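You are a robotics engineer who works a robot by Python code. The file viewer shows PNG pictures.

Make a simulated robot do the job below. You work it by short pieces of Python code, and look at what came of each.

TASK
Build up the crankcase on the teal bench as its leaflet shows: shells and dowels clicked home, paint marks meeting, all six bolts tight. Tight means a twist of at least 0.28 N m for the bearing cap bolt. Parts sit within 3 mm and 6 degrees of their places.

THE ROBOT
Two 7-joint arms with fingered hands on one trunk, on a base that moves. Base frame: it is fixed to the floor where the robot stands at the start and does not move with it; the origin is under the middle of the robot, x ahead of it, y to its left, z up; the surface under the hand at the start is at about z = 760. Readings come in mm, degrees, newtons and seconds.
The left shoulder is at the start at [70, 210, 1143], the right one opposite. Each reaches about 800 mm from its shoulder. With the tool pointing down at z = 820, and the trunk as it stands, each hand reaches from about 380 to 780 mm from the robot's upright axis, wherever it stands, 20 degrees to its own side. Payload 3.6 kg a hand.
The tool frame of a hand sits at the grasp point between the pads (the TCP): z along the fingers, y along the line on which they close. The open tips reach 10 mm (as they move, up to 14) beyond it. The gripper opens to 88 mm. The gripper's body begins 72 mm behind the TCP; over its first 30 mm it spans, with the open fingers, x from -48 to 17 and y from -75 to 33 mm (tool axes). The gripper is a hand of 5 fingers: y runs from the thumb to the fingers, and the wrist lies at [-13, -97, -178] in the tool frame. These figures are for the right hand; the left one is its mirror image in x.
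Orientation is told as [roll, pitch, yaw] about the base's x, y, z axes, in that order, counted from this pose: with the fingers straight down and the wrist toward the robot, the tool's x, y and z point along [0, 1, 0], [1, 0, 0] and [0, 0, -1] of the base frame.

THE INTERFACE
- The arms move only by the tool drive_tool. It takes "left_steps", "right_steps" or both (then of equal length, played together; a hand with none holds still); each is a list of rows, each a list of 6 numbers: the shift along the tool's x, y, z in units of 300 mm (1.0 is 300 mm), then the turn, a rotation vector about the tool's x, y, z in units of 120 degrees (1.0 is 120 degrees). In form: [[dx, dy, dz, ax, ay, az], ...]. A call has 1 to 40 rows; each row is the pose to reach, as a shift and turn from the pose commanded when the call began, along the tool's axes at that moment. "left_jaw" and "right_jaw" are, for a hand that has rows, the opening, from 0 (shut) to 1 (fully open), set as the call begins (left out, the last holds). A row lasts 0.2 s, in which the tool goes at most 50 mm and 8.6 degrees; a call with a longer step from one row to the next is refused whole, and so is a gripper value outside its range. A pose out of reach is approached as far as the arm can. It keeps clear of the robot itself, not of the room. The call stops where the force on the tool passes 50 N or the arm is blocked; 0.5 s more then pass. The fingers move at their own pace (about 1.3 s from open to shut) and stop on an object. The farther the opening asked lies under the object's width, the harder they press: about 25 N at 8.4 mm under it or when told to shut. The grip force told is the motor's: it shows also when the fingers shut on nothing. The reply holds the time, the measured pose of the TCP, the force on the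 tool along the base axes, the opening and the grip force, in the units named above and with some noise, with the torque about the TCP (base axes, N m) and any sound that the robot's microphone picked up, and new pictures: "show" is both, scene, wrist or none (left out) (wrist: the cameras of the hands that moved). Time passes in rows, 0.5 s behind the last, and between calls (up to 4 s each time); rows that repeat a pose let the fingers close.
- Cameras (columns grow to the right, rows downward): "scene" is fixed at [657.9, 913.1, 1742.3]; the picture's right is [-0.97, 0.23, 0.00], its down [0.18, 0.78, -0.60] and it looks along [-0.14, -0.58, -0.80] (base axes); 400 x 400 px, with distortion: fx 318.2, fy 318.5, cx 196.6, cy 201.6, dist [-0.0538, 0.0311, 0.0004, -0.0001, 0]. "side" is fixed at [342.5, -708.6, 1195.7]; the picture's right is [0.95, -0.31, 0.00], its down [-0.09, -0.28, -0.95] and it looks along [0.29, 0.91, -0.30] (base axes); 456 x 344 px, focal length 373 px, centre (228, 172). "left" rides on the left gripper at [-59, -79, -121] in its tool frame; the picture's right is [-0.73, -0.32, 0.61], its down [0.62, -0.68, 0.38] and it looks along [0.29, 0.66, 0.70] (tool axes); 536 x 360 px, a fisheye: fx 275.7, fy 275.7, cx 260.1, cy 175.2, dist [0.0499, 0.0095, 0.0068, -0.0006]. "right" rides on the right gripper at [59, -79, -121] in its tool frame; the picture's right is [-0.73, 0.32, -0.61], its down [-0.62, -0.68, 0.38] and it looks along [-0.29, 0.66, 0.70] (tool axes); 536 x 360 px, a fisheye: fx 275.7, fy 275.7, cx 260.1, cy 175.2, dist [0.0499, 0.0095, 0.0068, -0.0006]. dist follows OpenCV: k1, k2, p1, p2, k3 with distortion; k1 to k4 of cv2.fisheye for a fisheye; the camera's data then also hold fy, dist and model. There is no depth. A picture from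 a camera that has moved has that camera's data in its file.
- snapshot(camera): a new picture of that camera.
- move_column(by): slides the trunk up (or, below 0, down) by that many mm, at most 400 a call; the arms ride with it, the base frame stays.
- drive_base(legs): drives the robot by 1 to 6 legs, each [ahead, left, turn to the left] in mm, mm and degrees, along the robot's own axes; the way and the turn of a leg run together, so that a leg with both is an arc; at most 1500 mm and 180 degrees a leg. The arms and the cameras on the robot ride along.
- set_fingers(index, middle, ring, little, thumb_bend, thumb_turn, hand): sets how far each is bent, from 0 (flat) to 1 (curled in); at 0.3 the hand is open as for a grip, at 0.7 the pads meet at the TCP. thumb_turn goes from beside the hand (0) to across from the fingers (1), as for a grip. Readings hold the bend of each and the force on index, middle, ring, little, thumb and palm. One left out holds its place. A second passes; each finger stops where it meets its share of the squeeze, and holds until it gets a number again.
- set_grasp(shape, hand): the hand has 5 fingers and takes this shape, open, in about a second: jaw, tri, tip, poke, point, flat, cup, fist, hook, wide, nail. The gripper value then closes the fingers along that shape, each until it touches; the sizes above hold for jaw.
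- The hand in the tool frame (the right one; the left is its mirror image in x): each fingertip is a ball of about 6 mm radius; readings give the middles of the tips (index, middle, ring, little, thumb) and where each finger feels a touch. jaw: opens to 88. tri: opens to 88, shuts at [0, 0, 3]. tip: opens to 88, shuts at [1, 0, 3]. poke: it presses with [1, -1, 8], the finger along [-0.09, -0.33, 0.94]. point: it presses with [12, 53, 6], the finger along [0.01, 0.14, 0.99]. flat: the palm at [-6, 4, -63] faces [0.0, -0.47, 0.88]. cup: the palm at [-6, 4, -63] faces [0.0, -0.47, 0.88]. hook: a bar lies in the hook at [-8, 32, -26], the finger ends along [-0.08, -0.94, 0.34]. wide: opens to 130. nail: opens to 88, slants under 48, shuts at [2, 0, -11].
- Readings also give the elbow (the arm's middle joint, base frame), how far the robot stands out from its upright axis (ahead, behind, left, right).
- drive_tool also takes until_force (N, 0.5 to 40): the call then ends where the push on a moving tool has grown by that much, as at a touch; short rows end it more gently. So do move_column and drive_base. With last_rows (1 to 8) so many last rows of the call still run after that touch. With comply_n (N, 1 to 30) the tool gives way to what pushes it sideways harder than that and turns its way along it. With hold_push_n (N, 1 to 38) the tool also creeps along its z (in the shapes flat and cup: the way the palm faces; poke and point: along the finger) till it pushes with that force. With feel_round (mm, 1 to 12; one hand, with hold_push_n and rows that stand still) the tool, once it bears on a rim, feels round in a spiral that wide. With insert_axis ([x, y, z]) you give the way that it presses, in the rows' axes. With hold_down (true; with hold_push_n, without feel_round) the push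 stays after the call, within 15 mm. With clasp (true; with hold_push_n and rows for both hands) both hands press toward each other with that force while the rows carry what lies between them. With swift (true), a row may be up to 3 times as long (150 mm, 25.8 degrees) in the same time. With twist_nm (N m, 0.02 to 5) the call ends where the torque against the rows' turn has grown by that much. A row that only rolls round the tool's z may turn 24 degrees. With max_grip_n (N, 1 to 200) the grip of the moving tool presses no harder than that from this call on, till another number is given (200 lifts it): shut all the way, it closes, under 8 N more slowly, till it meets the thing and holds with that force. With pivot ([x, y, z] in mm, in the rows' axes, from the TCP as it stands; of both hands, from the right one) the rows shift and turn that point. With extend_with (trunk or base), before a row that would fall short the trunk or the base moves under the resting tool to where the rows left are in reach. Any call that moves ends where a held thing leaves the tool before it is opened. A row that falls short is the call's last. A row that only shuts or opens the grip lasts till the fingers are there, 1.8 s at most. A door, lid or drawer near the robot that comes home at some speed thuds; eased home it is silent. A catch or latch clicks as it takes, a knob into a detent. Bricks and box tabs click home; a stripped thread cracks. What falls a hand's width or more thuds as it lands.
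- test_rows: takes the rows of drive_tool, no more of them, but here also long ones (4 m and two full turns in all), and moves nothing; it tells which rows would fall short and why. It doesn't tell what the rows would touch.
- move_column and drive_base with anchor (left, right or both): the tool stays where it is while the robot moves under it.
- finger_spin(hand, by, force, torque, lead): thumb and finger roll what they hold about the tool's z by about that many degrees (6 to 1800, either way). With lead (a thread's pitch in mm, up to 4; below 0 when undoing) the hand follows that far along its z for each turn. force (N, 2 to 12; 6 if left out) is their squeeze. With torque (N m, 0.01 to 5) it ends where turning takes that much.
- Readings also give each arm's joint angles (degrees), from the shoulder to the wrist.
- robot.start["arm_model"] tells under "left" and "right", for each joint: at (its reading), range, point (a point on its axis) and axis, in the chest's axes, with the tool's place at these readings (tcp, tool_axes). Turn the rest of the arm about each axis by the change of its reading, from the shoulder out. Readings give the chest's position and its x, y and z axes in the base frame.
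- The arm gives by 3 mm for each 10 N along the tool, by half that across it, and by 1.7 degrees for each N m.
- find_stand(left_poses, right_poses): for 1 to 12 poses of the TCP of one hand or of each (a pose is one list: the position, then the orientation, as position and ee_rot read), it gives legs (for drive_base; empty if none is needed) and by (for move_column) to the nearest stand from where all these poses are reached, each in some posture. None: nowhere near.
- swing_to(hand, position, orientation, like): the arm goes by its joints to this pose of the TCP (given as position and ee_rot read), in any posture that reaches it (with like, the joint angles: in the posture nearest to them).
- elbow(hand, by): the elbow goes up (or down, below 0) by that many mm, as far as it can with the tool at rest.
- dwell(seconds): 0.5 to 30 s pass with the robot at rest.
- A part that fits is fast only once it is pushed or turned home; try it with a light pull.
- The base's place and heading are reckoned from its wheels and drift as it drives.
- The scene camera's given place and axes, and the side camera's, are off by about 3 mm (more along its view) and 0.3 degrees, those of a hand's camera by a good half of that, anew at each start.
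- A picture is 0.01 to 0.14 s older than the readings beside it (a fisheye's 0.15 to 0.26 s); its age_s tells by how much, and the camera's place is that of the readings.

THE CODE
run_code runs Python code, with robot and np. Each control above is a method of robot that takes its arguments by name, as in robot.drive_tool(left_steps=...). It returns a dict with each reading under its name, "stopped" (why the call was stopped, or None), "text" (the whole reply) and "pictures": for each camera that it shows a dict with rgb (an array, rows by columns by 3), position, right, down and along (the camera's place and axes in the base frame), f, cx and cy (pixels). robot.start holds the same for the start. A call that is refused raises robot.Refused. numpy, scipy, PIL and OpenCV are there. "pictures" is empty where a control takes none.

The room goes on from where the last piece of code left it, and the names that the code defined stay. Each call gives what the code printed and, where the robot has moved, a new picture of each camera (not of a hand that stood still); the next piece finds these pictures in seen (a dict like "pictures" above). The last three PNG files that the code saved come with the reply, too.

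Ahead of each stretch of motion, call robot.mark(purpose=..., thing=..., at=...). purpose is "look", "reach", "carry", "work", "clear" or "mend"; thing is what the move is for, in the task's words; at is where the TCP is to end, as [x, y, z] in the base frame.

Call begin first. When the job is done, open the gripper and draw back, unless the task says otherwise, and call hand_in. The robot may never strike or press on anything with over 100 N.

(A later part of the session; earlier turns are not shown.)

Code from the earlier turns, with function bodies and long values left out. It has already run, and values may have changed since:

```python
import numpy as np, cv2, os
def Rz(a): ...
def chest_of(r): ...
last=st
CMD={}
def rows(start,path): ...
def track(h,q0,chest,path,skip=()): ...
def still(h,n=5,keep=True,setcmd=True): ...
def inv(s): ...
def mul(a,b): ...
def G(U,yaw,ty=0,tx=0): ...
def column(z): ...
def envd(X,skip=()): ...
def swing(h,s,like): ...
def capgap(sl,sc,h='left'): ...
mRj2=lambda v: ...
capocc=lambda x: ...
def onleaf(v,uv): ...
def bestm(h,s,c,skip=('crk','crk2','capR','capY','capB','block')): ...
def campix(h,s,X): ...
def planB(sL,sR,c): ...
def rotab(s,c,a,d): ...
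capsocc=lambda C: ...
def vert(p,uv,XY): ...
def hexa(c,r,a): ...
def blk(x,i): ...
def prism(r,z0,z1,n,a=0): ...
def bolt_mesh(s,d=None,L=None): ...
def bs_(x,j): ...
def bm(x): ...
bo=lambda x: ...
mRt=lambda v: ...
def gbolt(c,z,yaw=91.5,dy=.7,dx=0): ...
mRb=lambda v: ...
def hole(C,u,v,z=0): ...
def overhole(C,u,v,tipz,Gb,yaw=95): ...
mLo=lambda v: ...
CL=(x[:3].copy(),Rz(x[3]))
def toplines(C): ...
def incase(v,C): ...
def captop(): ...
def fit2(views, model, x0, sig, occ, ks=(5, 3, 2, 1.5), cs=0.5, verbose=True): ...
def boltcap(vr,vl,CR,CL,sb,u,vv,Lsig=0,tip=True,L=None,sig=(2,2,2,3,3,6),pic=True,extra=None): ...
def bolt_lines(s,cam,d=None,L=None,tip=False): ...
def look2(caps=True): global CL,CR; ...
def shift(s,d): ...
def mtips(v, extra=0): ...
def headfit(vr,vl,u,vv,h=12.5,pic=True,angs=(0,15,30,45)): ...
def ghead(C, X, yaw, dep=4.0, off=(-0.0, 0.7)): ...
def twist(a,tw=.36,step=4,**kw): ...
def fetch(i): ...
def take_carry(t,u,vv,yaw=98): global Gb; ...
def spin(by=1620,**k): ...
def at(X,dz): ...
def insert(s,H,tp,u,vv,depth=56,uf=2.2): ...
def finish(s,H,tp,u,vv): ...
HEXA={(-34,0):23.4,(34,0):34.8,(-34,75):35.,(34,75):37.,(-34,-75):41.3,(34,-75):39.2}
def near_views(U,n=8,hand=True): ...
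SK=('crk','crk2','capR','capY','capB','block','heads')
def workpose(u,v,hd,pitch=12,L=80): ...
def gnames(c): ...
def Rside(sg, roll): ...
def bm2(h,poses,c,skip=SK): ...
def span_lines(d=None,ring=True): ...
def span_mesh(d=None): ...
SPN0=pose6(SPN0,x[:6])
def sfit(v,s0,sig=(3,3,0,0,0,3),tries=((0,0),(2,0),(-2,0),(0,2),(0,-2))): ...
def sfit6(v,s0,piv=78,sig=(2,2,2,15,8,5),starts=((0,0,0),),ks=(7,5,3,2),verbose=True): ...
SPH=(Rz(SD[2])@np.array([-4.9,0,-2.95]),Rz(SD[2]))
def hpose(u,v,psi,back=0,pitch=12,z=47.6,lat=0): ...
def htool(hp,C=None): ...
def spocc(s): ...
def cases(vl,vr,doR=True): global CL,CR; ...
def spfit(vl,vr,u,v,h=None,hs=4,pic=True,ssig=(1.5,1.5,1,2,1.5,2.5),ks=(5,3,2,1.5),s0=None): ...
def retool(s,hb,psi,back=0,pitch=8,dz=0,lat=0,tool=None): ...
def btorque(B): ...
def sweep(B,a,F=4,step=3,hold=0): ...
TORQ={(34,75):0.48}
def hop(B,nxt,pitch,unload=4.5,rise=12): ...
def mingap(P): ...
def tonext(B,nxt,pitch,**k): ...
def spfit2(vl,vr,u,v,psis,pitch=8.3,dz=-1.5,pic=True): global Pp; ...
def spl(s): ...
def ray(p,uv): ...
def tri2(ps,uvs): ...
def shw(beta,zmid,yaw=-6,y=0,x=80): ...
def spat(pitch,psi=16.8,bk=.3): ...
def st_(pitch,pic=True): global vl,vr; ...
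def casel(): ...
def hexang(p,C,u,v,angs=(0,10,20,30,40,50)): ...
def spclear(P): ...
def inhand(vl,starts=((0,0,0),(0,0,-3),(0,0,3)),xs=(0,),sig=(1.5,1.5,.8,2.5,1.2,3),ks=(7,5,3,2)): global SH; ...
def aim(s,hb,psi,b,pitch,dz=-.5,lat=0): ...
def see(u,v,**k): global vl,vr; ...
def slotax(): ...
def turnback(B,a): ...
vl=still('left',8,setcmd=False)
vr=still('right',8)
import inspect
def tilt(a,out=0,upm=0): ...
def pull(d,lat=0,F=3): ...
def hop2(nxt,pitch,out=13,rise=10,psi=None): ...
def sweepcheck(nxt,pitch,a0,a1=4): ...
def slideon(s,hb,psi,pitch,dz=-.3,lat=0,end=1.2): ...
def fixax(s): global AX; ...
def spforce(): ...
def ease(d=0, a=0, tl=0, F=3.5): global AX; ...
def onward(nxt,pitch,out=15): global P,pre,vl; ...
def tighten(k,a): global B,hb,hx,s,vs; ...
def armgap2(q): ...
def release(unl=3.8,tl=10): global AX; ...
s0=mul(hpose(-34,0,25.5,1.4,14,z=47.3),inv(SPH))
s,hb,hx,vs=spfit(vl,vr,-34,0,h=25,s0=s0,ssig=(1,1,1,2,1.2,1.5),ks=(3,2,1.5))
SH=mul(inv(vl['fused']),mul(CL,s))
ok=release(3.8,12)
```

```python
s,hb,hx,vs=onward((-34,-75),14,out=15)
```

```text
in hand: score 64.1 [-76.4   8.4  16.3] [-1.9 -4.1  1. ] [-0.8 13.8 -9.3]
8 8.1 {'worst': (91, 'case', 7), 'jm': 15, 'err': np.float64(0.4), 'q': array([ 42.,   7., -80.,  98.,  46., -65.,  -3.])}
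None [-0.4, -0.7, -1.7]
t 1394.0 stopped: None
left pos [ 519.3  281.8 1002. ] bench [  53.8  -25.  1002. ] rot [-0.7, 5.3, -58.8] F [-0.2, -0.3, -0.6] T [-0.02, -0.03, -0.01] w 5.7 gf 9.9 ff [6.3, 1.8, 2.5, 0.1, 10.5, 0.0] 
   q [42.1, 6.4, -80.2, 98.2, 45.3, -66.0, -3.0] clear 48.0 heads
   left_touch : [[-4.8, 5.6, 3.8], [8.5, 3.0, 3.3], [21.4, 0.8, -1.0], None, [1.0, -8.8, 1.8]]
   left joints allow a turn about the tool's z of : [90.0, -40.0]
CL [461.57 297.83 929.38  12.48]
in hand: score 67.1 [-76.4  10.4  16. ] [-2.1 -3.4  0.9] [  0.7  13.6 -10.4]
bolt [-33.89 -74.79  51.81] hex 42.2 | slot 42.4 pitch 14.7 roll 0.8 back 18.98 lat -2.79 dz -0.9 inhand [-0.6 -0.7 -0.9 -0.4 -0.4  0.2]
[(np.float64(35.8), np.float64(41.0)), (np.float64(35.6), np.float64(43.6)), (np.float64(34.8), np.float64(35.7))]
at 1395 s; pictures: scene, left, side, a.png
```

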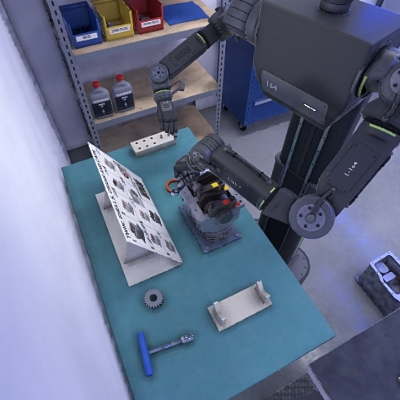

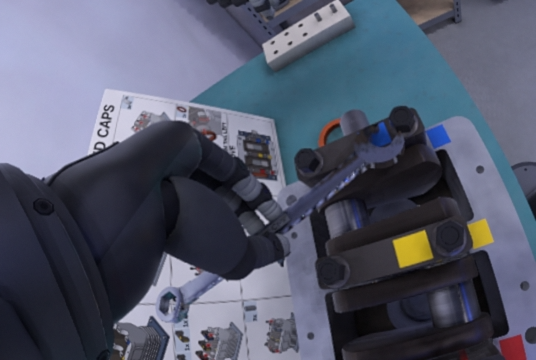

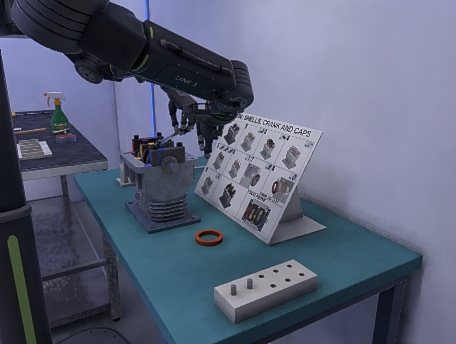

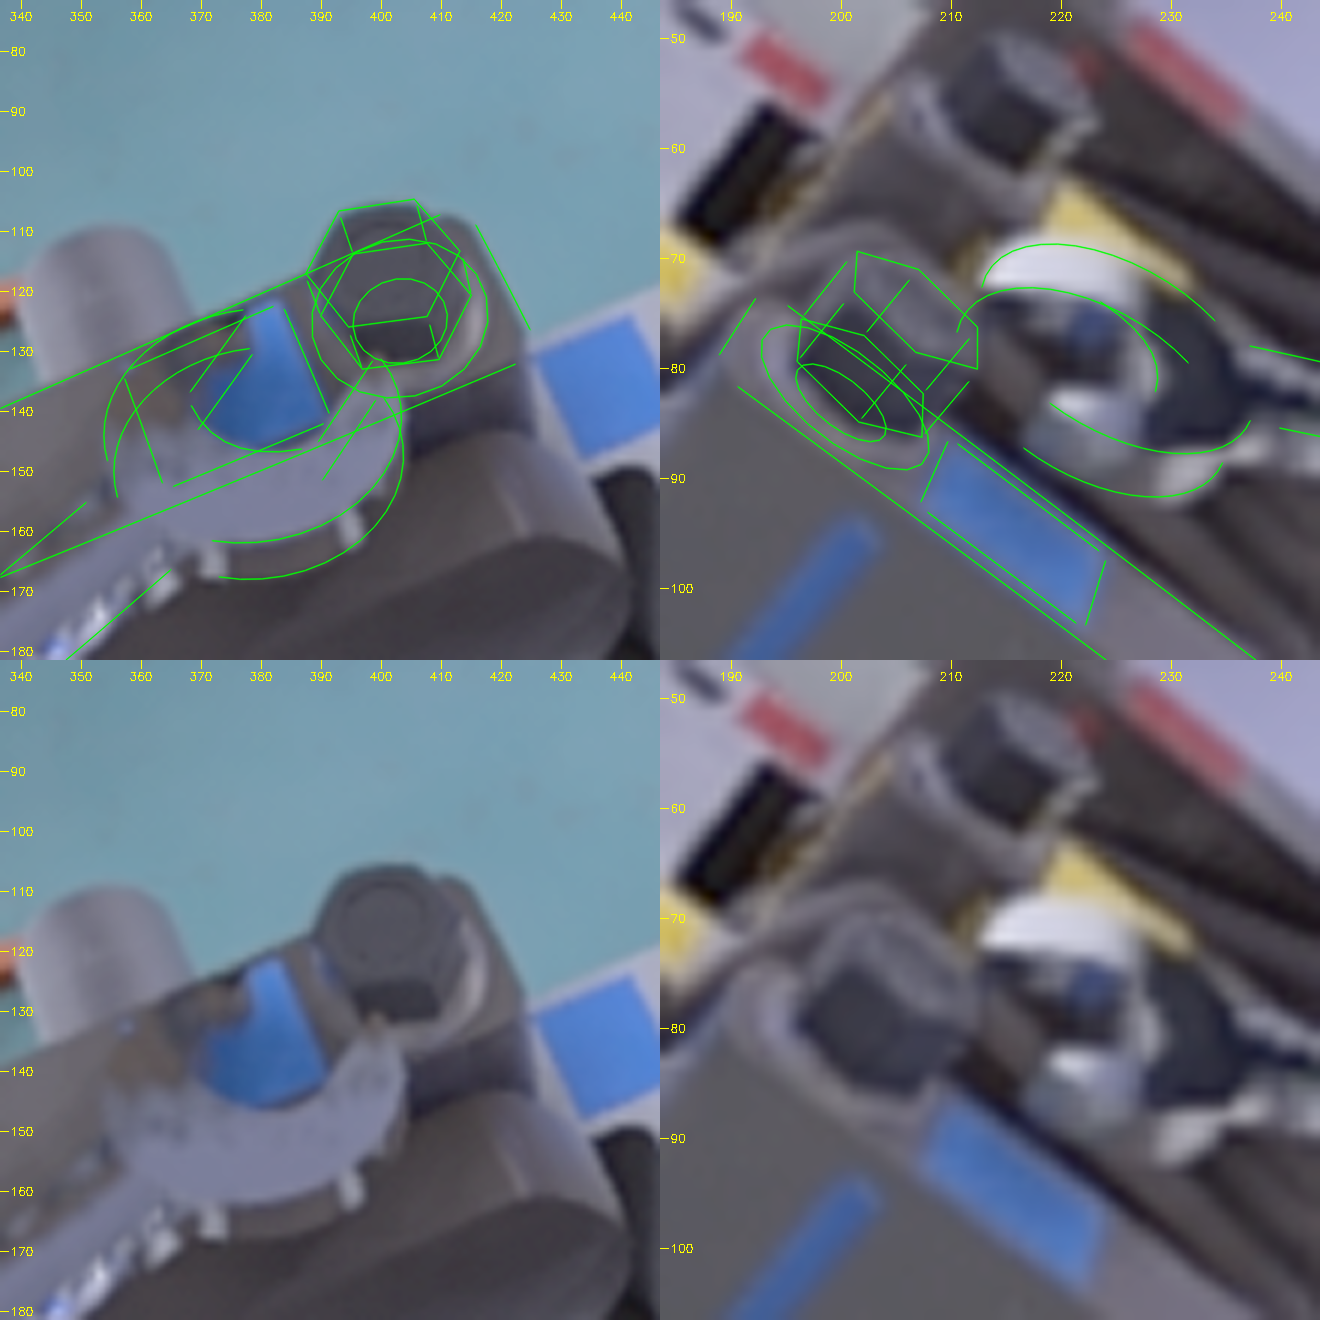

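```python
r=slideon(s,hb,41.8,14,dz=0)
s,hb,hx,vs=see(-34,-75);fixax(s);print(spforce().round(2),last['left_finger forces'])
```

```text
slide: None [0.8, 1.0, -0.5]
CL [461.49 297.88 929.53  12.72]
in hand: score 62.3 [-75.8  10.5  16.3] [-1.7 -3.4  0.9] [  0.8  13.8 -10.6]
bolt [-33.69 -74.79  51.87] hex 41.1 | slot 41.7 pitch 14.7 roll 0.2 back 1.93 lat 0.32 dz -1.22 inhand [-0.9 -0.8 -0.8  0.  -0.9  0.3]
[ 1.27 -0.27 -0.14] [5.9, 1.7, 2.7, 0.0, 10.5, 0.1]
at 1397 s; pictures: scene, left, side, a.png
```

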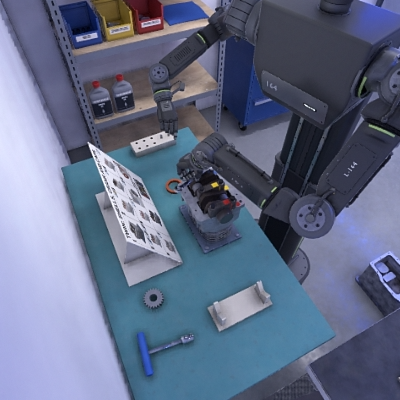

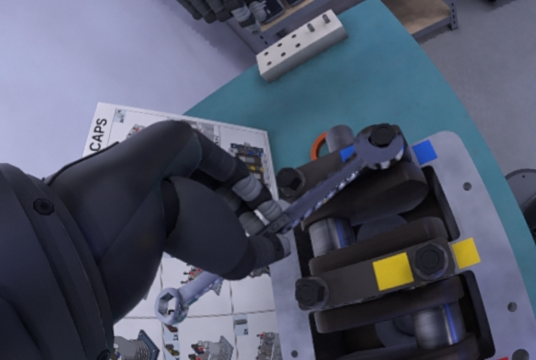

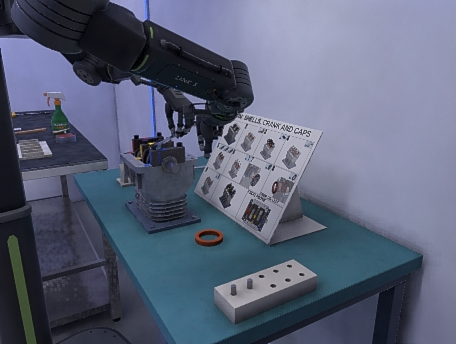

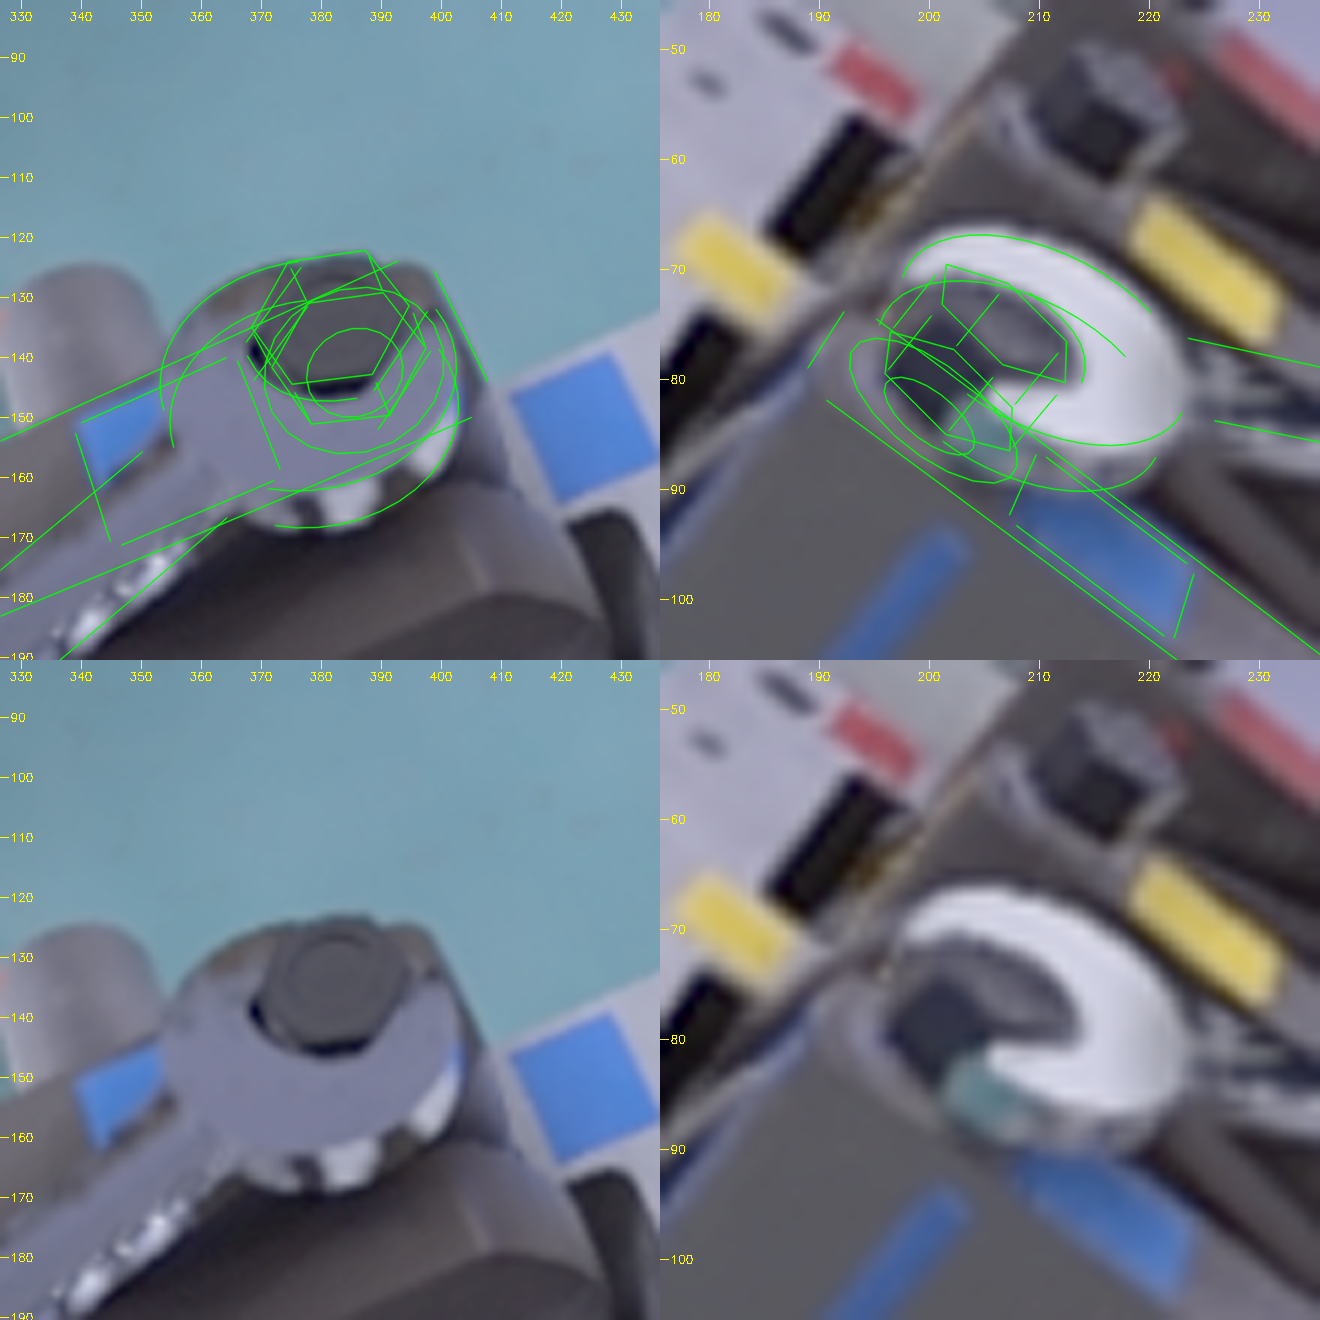

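```python
B=mul(CL,hb)[0];c=CMD['left'];Pq=[(B+Rz(-x)@(c[0]-B),Rz(-x)@c[1]) for x in np.linspace(0,36,10)]
tr=track('left',last['left_joint angles'],chest_of(last),Pq,SK);g=armgap2(tr['q']);H=dict(HEXA);HEXA.pop((-34,-75));mg=mingap(Pq);HEXA.update(H);print(g,mg,spclear(Pq[-1:]))
assert g>45 and mg>1.5
tighten((-34,-75),36)
```

```text
89 5.2 (-4, 'heads')
{'worst': (87, 'case', 2), 'jm': 14, 'err': np.float64(0.0), 'q': array([ 49.,  -8., -85.,  76.,  72., -67., -47.])} arm gap 90
turned 36.0 None F [-1.3, 5.2, 0.1] T [-0.02, 0.0, 0.07] []
torque 0.508 (lever part 0.438 Tz 0.07 ) radial -0.09 Fz -0.45 ff [4.9, 0.8, 0.5, 0.0, 11.5, 0.0] None
CL [461.32 296.46 929.4   12.56]
in hand: score 63.0 [-76.   13.4  16.6] [-2.8 -5.   1.3] [ -0.3  13.8 -13.8]
bolt [-33.93 -74.75  51.9 ] hex 12.2 | slot 9.4 pitch 14.3 roll -0.4 back 2.18 lat 0.07 dz -1.38 inhand [-0.7 -0.3 -1.   0.6 -0.3  0.4]
torque 0.45 (lever part 0.43 Tz 0.02 ) radial -0.33 Fz -0.75 ff [5.0, 0.7, 0.5, 0.0, 11.8, 0.0] None
[ 1.24  5.05 -0.26]
at 1400 s; pictures: scene, left, side, a.png
```

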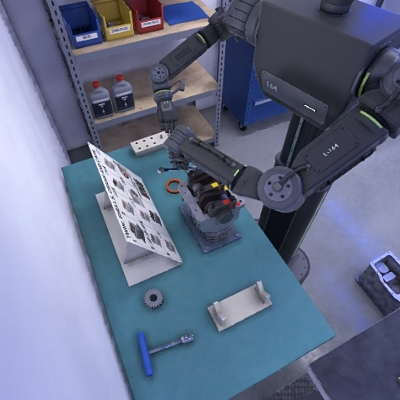

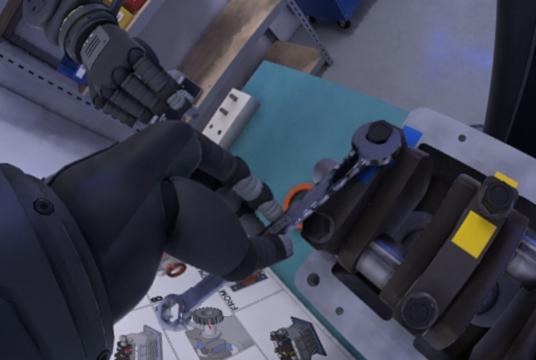

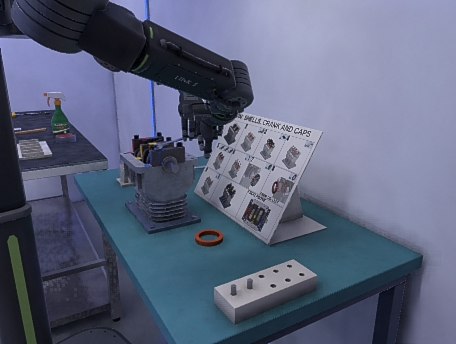

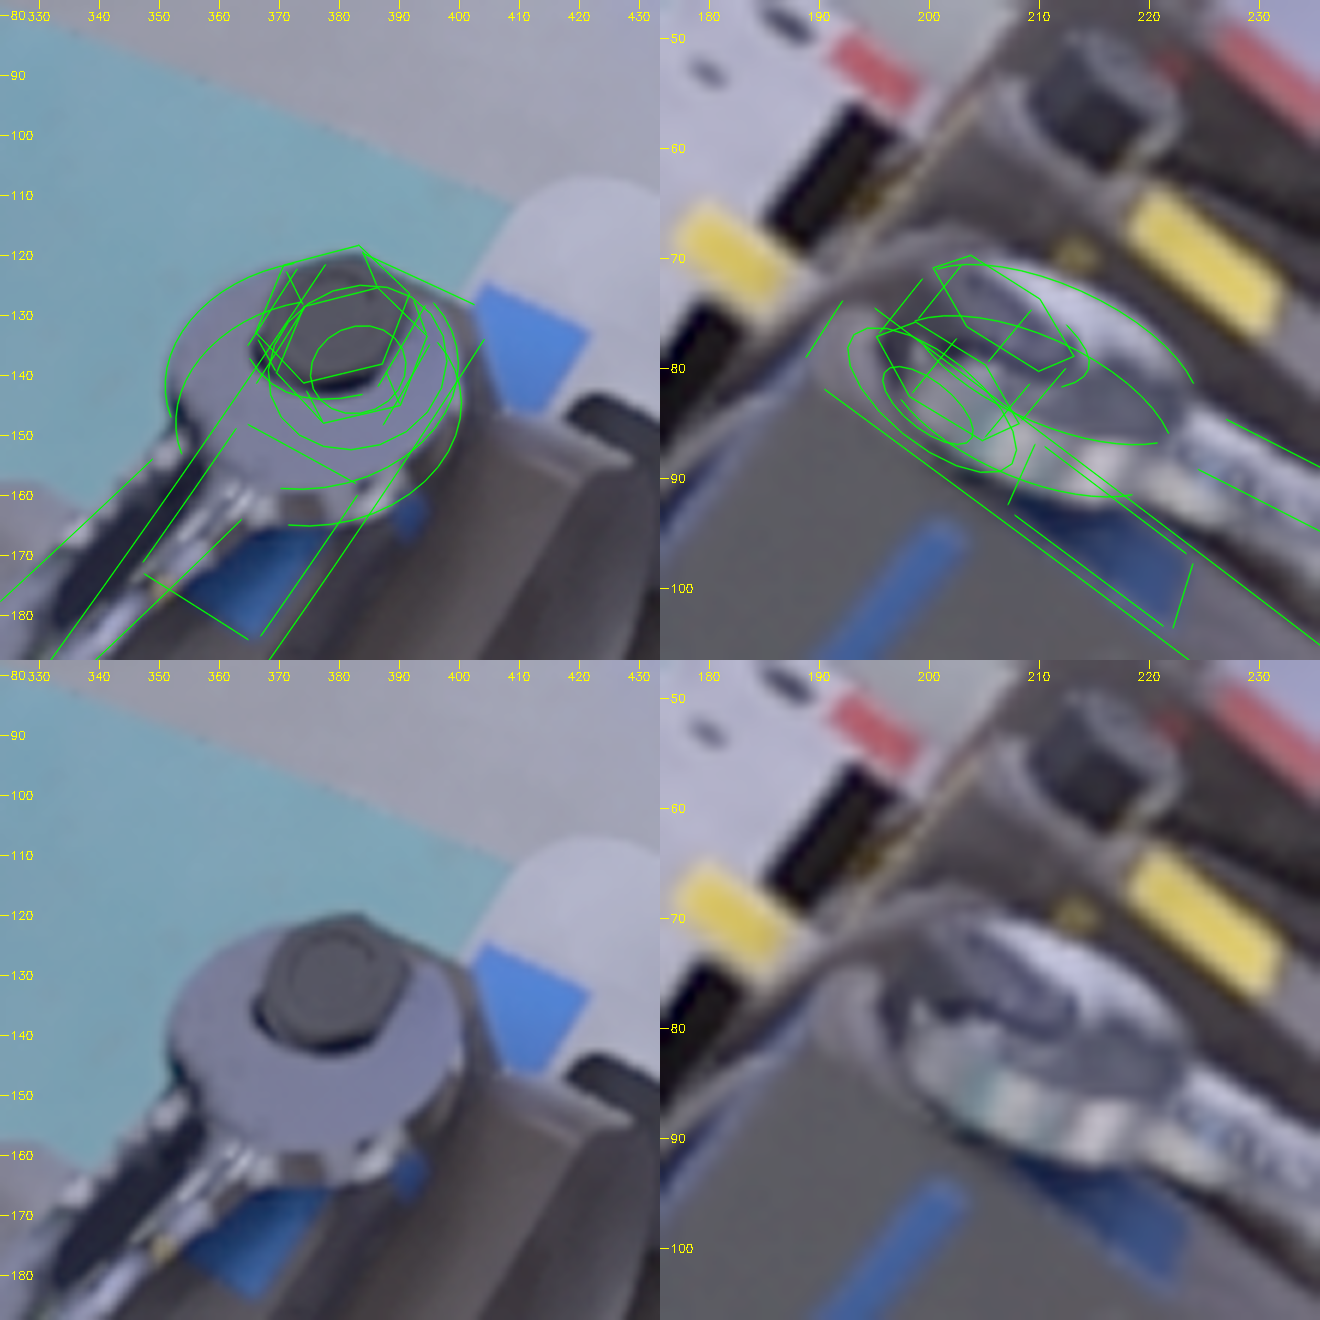

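```python
ok=release(3.8,11);print(ok)
if ok: s,hb,hx,vs=onward((34,-75),14,out=15)
```

```text
eased None [-0.69  0.43 -0.35] [5.9, 2.0, 1.9, 0.0, 9.6, 0.0]
out 1.2 back 0.17 tilt 0 None [-0.43  0.03  0.1 ] [-0.02, -0.02, 0.04] [5.9, 1.8, 1.9, 0.0, 9.6, 0.0] None
True
in hand: score 61.2 [-76.4  11.5  16.5] [-2.5 -4.4  1.2] [  0.4  13.8 -12. ]
7 4.2 {'worst': (101, 'case', 6), 'jm': 17, 'err': np.float64(0.4), 'q': array([ 51.,   0., -81.,  79.,  61., -59., -19.])}
None [0.1, 0.4, -1.2]
t 1405.7 stopped: None
left pos [ 590.8  292.  1002.8] bench [ 125.8  -30.4 1002.8] rot [-1.0, 4.1, -63.5] F [0.2, 0.2, -1.4] T [-0.01, -0.02, 0.05] w 6.0 gf 9.5 ff [5.6, 2.4, 1.7, 0.0, 9.7, 0.0] 
   q [53.6, 0.8, -84.5, 79.8, 63.3, -56.2, -16.7] clear 83.0 heads
   left_touch : [[-6.3, 5.2, 3.9], [8.7, 2.4, 2.9], [22.1, 1.1, -0.8], None, [1.0, -7.2, 2.6]]
   left joints allow a turn about the tool's z of : [50.0, -60.0]
CL [462.25 298.58 929.39  12.5 ]
in hand: score 75.5 [-76.   10.7  18. ] [-2.2 -3.8  1.3] [  2.1  14.7 -11.1]
bolt [ 34.07 -74.87  51.84] hex 40.7 | slot 38.1 pitch 15.1 roll 1.1 back 18.98 lat -0.11 dz -2.28 inhand [-0.4 -0.6 -1.1 -0.4  0.1 -0.2]
[(np.float64(46.0), np.float64(43.2)), (np.float64(45.7), np.float64(42.0)), (np.float64(43.0), np.float64(40.1))]
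at 1406 s; pictures: scene, left, side, a.png
```

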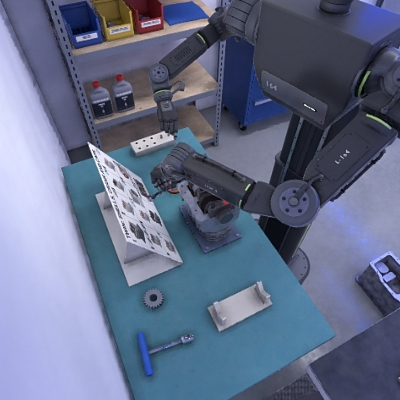

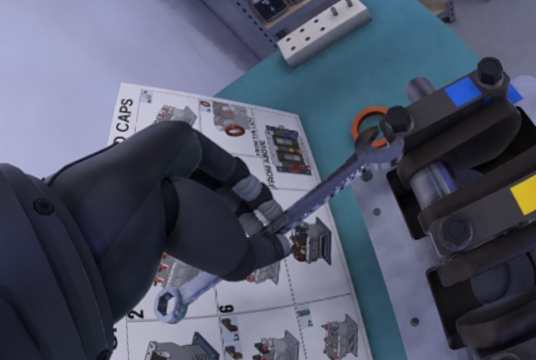

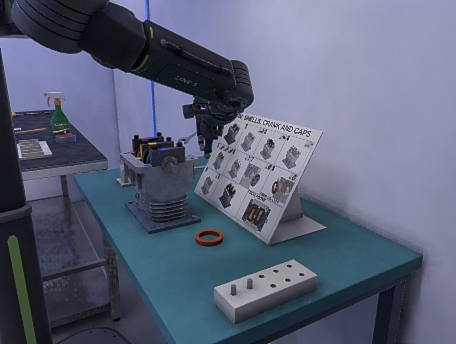

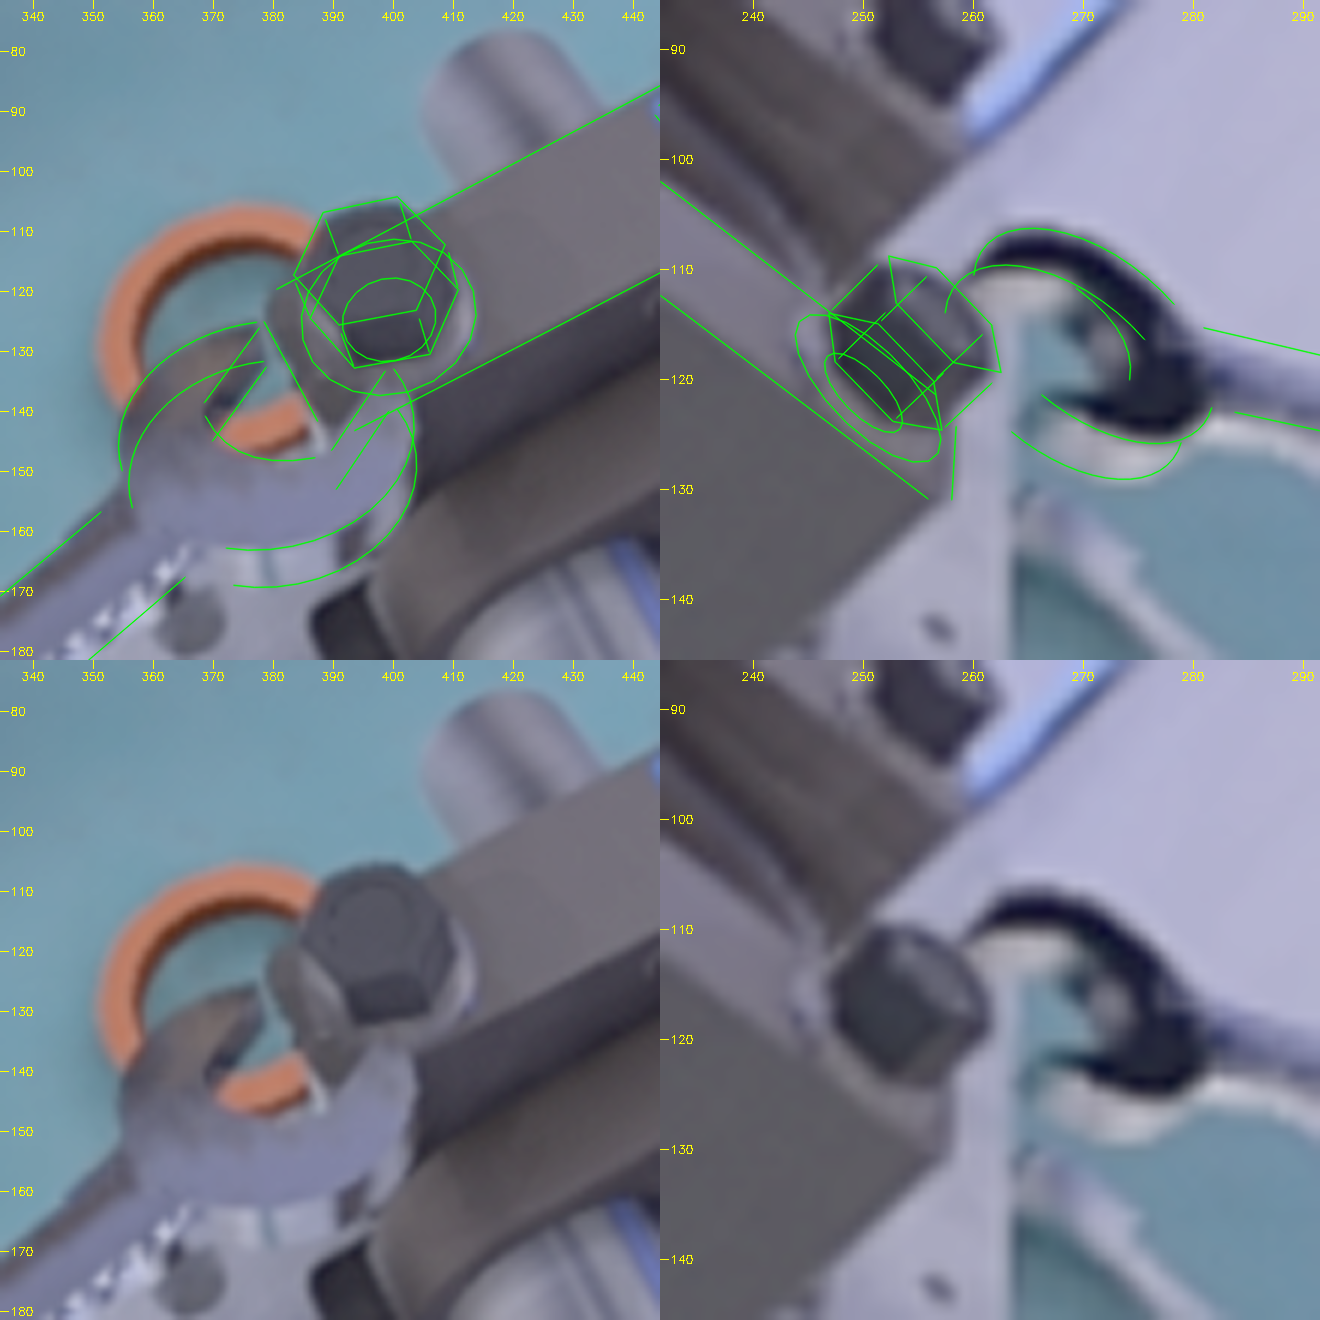

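```python
r=slideon(s,hb,41,14,dz=0)
s,hb,hx,vs=see(34,-75);fixax(s);print(spforce().round(2),last['left_finger forces'])
B=mul(CL,hb)[0];c=CMD['left'];Pq=[(B+Rz(-x)@(c[0]-B),Rz(-x)@c[1]) for x in np.linspace(0,35.5,10)]
tr=track('left',last['left_joint angles'],chest_of(last),Pq,SK);print(tr,armgap2(tr['q']))
print(robot.test_rows(left_steps=rows(c,Pq[1:]))['text'])
```

```text
slide: None [0.1, 0.8, -1.3]
CL [461.88 298.39 929.23  12.59]
in hand: score 61.1 [-75.8   9.4  17.1] [-1.6 -4.   1. ] [  0.2  14.3 -10.1]
bolt [ 33.94 -74.86  51.74] hex 37.9 | slot 40.4 pitch 14.1 roll -0.6 back 2.22 lat 0.07 dz 0.22 inhand [-0.8 -0.8 -1.3  0.9 -0.6  0. ]
[ 1.14 -0.41 -0.01] [5.6, 2.6, 2.0, 0.0, 10.2, 0.0]
{'worst': (94, 'case', 0), 'jm': 6, 'err': np.float64(0.0), 'q': array([ 56., -17., -84.,  53.,  85., -66., -63.])} 104
every row is in reach
left fingertips at the last pose, as now bent (base frame): [[588.0, 227.0, 996.0], [603.0, 227.0, 996.0], [616.0, 228.0, 999.0], [630.0, 228.0, 1009.0], [595.0, 247.0, 999.0]]
at 1408 s; pictures: scene, left, side, a.png
```

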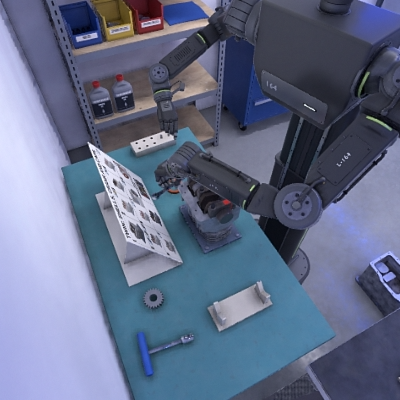

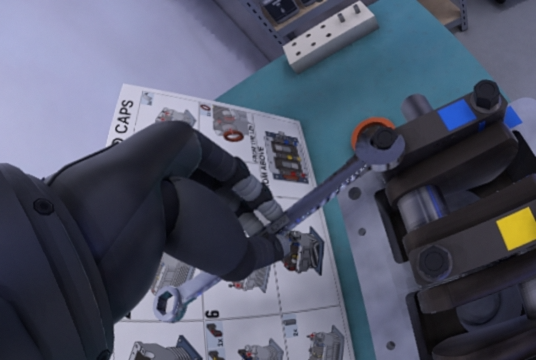

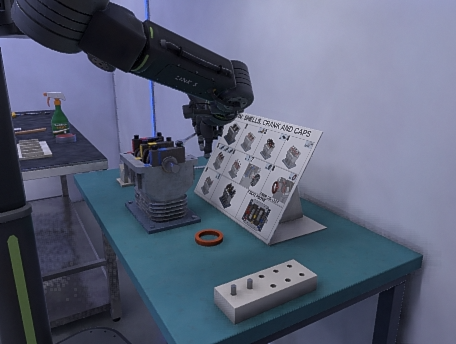

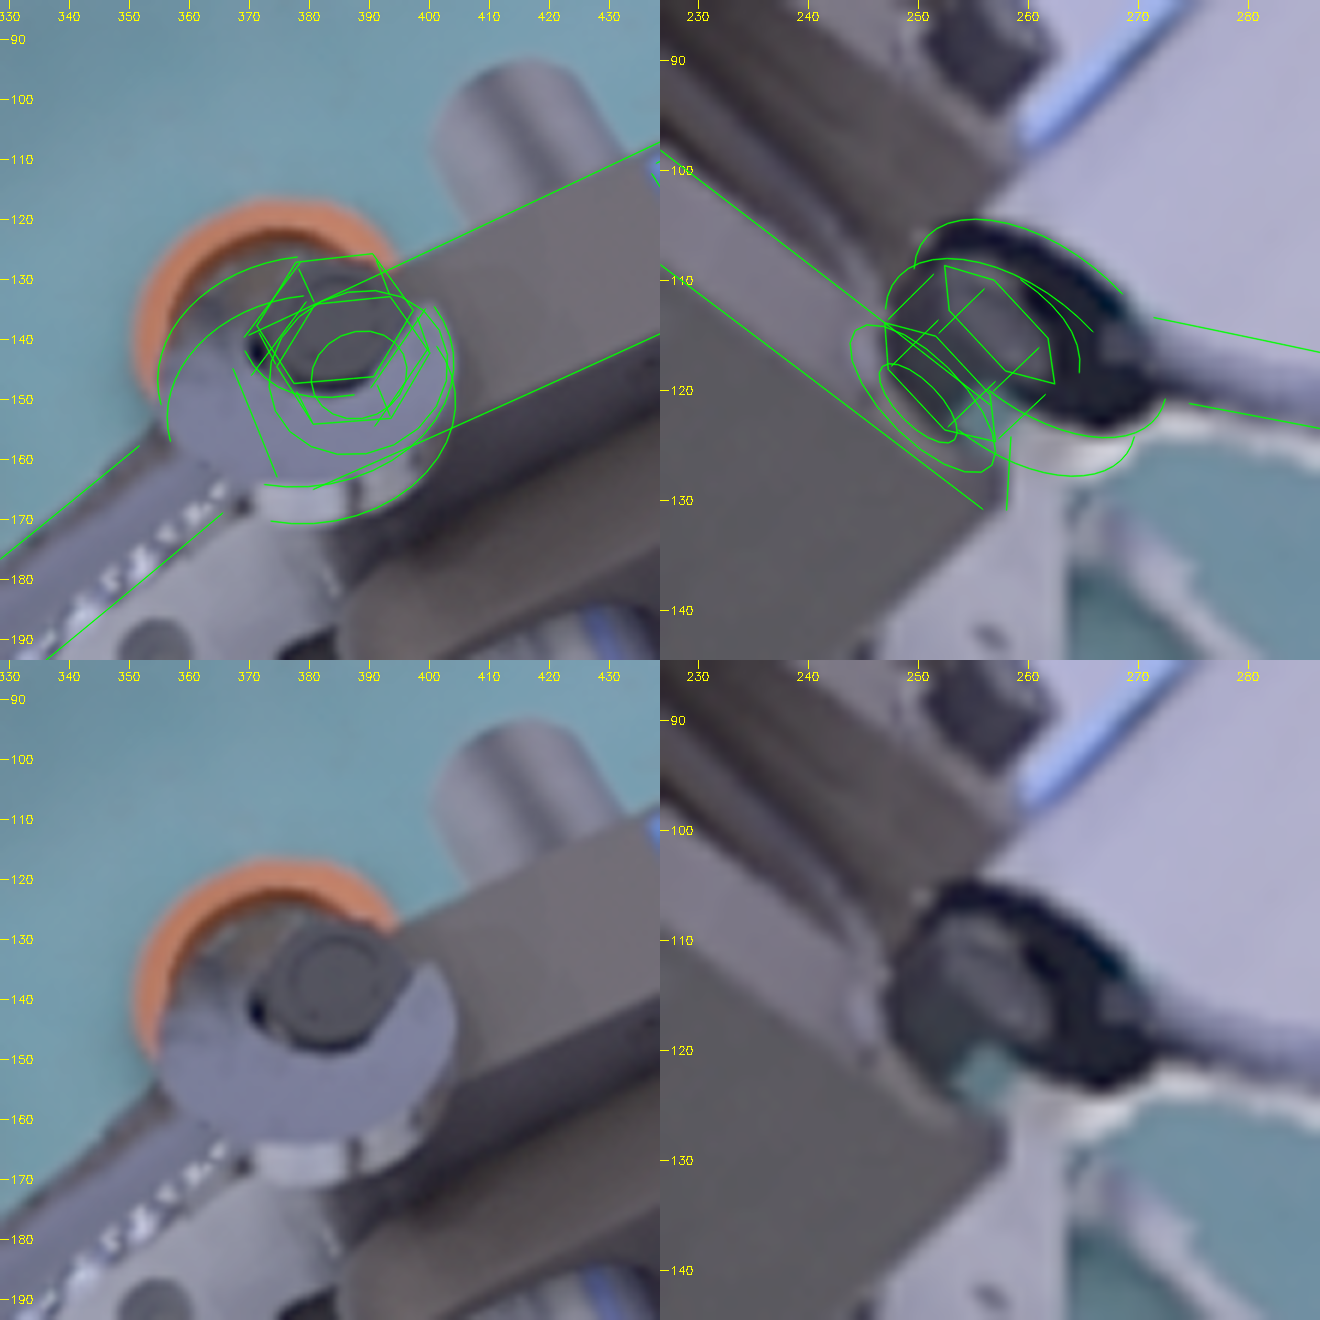

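```python
tighten((34,-75),35)
```

```text
{'worst': (94, 'case', 0), 'jm': 7, 'err': np.float64(0.0), 'q': array([ 56., -16., -84.,  53.,  86., -65., -63.])} arm gap 111
turned 34.8 None F [-1.1, 4.5, -1.3] T [0.01, -0.02, 0.06] []
torque 0.498 (lever part 0.438 Tz 0.06 ) radial -1.11 Fz -0.59 ff [4.9, 1.3, 0.5, 0.0, 11.1, 0.1] None
CL [461.46 297.24 929.38  12.56]
in hand: score 68.1 [-76.   11.6  18. ] [-2.4 -4.2  1.5] [  1.9  14.5 -12.1]
bolt [ 34.03 -74.75  51.85] hex 9.7 | slot 7.2 pitch 14.0 roll 0.1 back 1.95 lat 0.33 dz 0.08 inhand [-0.7 -0.7 -1.1  0.1 -0.  -0. ]
torque 0.438 (lever part 0.378 Tz 0.06 ) radial -1.12 Fz -0.44 ff [5.2, 1.0, 0.2, 0.1, 10.8, 0.1] None
[0.29 4.7  0.3 ]
at 1412 s; pictures: scene, left, side, a.png
```

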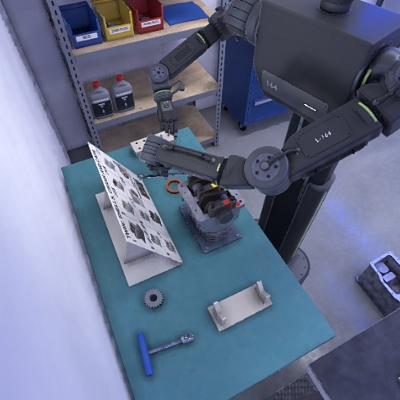

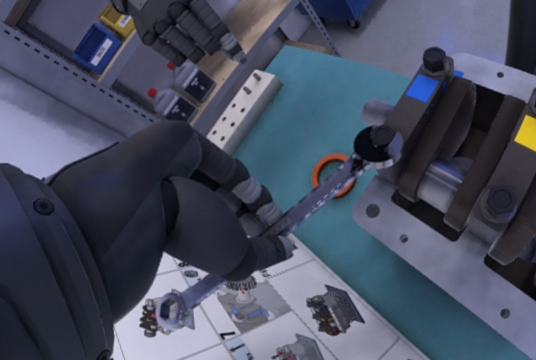

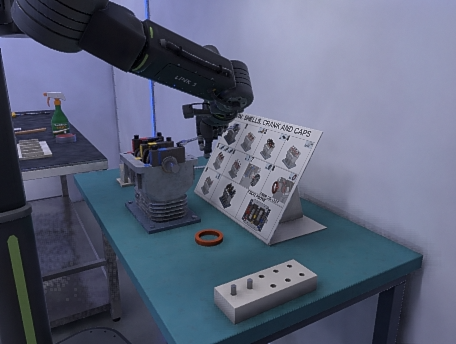

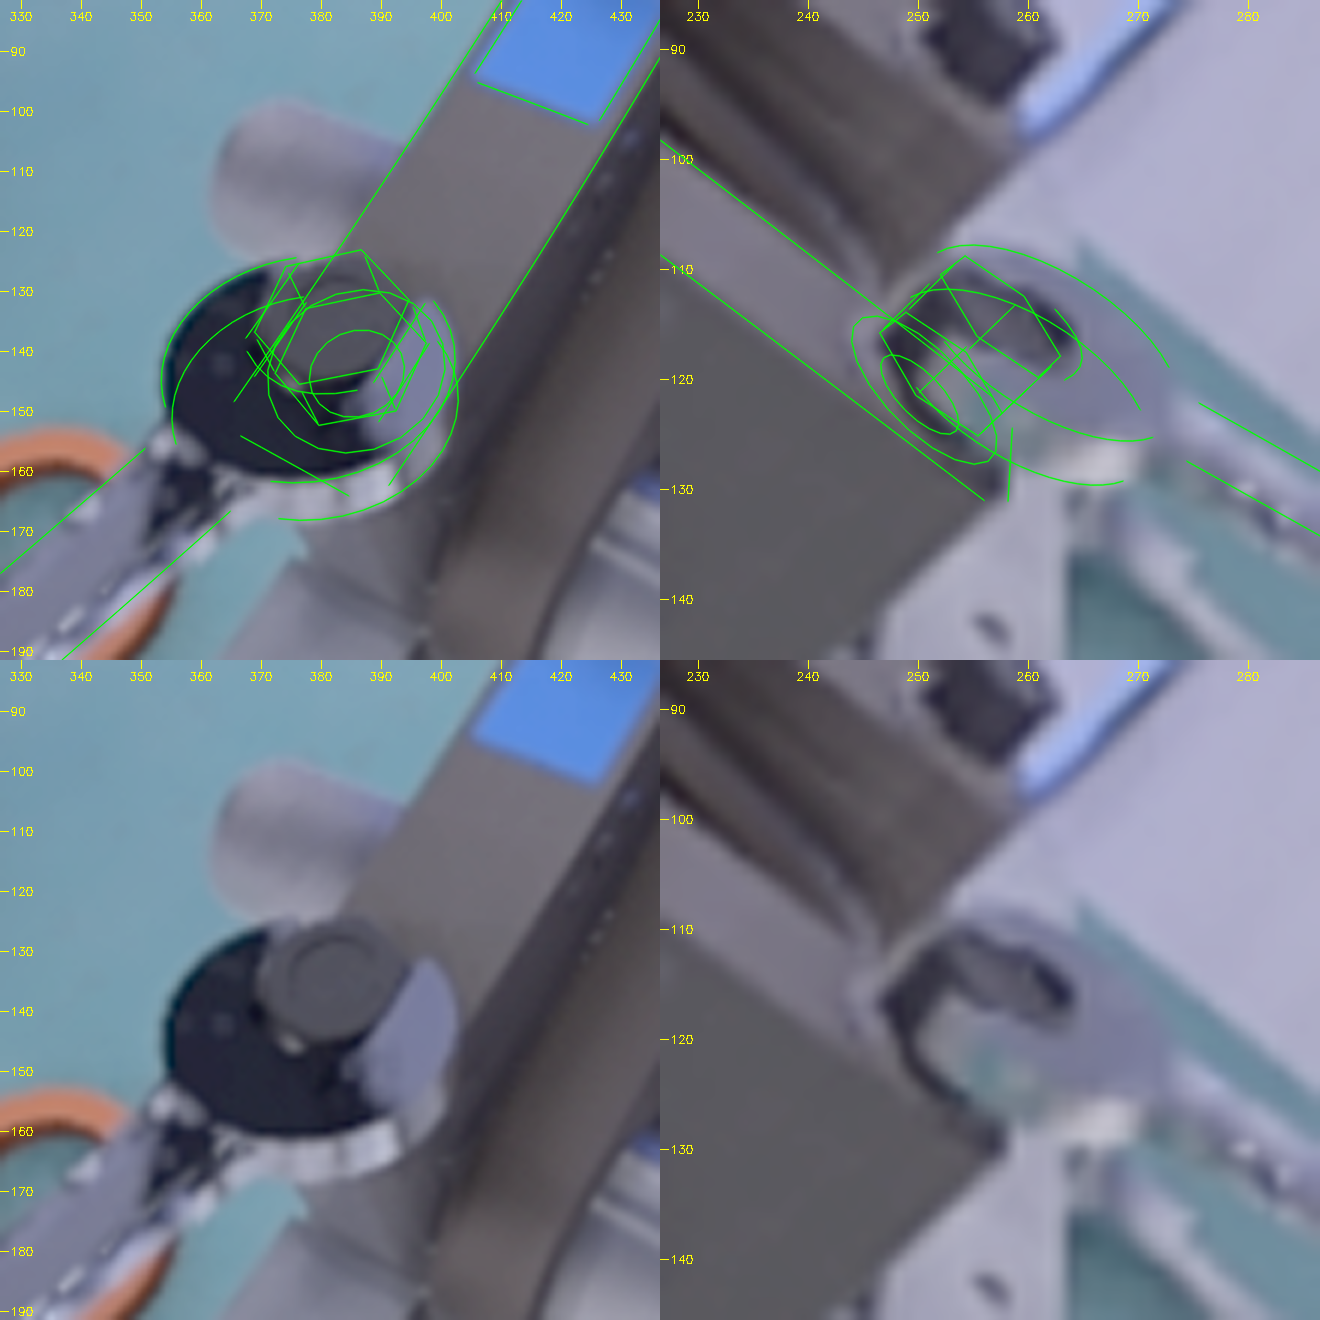

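```python
ok=release(3.6,11);print(ok,TORQ,HEXA)
vl=still('left',8);inhand(vl)
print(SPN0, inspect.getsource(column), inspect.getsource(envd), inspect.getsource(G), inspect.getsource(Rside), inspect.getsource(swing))
```

```text
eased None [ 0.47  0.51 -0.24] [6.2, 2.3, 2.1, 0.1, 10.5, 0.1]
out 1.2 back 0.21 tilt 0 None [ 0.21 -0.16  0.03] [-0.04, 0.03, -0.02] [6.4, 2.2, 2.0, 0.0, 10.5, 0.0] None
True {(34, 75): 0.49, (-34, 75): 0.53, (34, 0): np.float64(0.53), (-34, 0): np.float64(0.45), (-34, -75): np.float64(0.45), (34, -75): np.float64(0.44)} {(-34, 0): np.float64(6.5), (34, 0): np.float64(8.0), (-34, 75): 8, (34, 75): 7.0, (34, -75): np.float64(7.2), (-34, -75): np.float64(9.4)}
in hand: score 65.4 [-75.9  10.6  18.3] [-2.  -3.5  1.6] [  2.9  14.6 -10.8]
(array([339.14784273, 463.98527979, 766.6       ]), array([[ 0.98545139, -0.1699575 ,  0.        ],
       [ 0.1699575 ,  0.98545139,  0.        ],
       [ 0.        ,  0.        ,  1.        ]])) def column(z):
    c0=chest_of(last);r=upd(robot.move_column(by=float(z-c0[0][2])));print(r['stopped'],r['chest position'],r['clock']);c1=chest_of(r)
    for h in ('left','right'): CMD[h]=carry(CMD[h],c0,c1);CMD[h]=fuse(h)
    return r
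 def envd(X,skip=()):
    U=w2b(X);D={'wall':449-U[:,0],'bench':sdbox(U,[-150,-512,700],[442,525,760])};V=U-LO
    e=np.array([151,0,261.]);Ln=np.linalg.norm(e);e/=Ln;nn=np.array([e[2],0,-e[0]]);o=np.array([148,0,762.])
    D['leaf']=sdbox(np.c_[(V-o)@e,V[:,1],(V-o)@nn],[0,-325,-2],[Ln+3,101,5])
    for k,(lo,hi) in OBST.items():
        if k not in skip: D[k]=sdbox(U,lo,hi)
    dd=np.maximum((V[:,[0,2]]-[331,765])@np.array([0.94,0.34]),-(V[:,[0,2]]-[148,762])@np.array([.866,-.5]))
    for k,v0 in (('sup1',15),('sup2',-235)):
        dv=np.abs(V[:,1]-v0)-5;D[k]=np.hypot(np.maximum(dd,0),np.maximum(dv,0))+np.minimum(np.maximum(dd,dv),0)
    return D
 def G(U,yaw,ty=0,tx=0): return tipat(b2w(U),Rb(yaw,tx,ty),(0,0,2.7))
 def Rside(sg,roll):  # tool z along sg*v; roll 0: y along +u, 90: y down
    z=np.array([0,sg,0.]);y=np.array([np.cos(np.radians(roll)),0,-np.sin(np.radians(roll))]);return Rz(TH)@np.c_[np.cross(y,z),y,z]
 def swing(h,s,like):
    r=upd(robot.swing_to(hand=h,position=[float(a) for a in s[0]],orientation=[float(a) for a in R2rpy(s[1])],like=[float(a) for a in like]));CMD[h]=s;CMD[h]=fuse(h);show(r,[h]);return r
at 1415 s; pictures: scene, left, side
```

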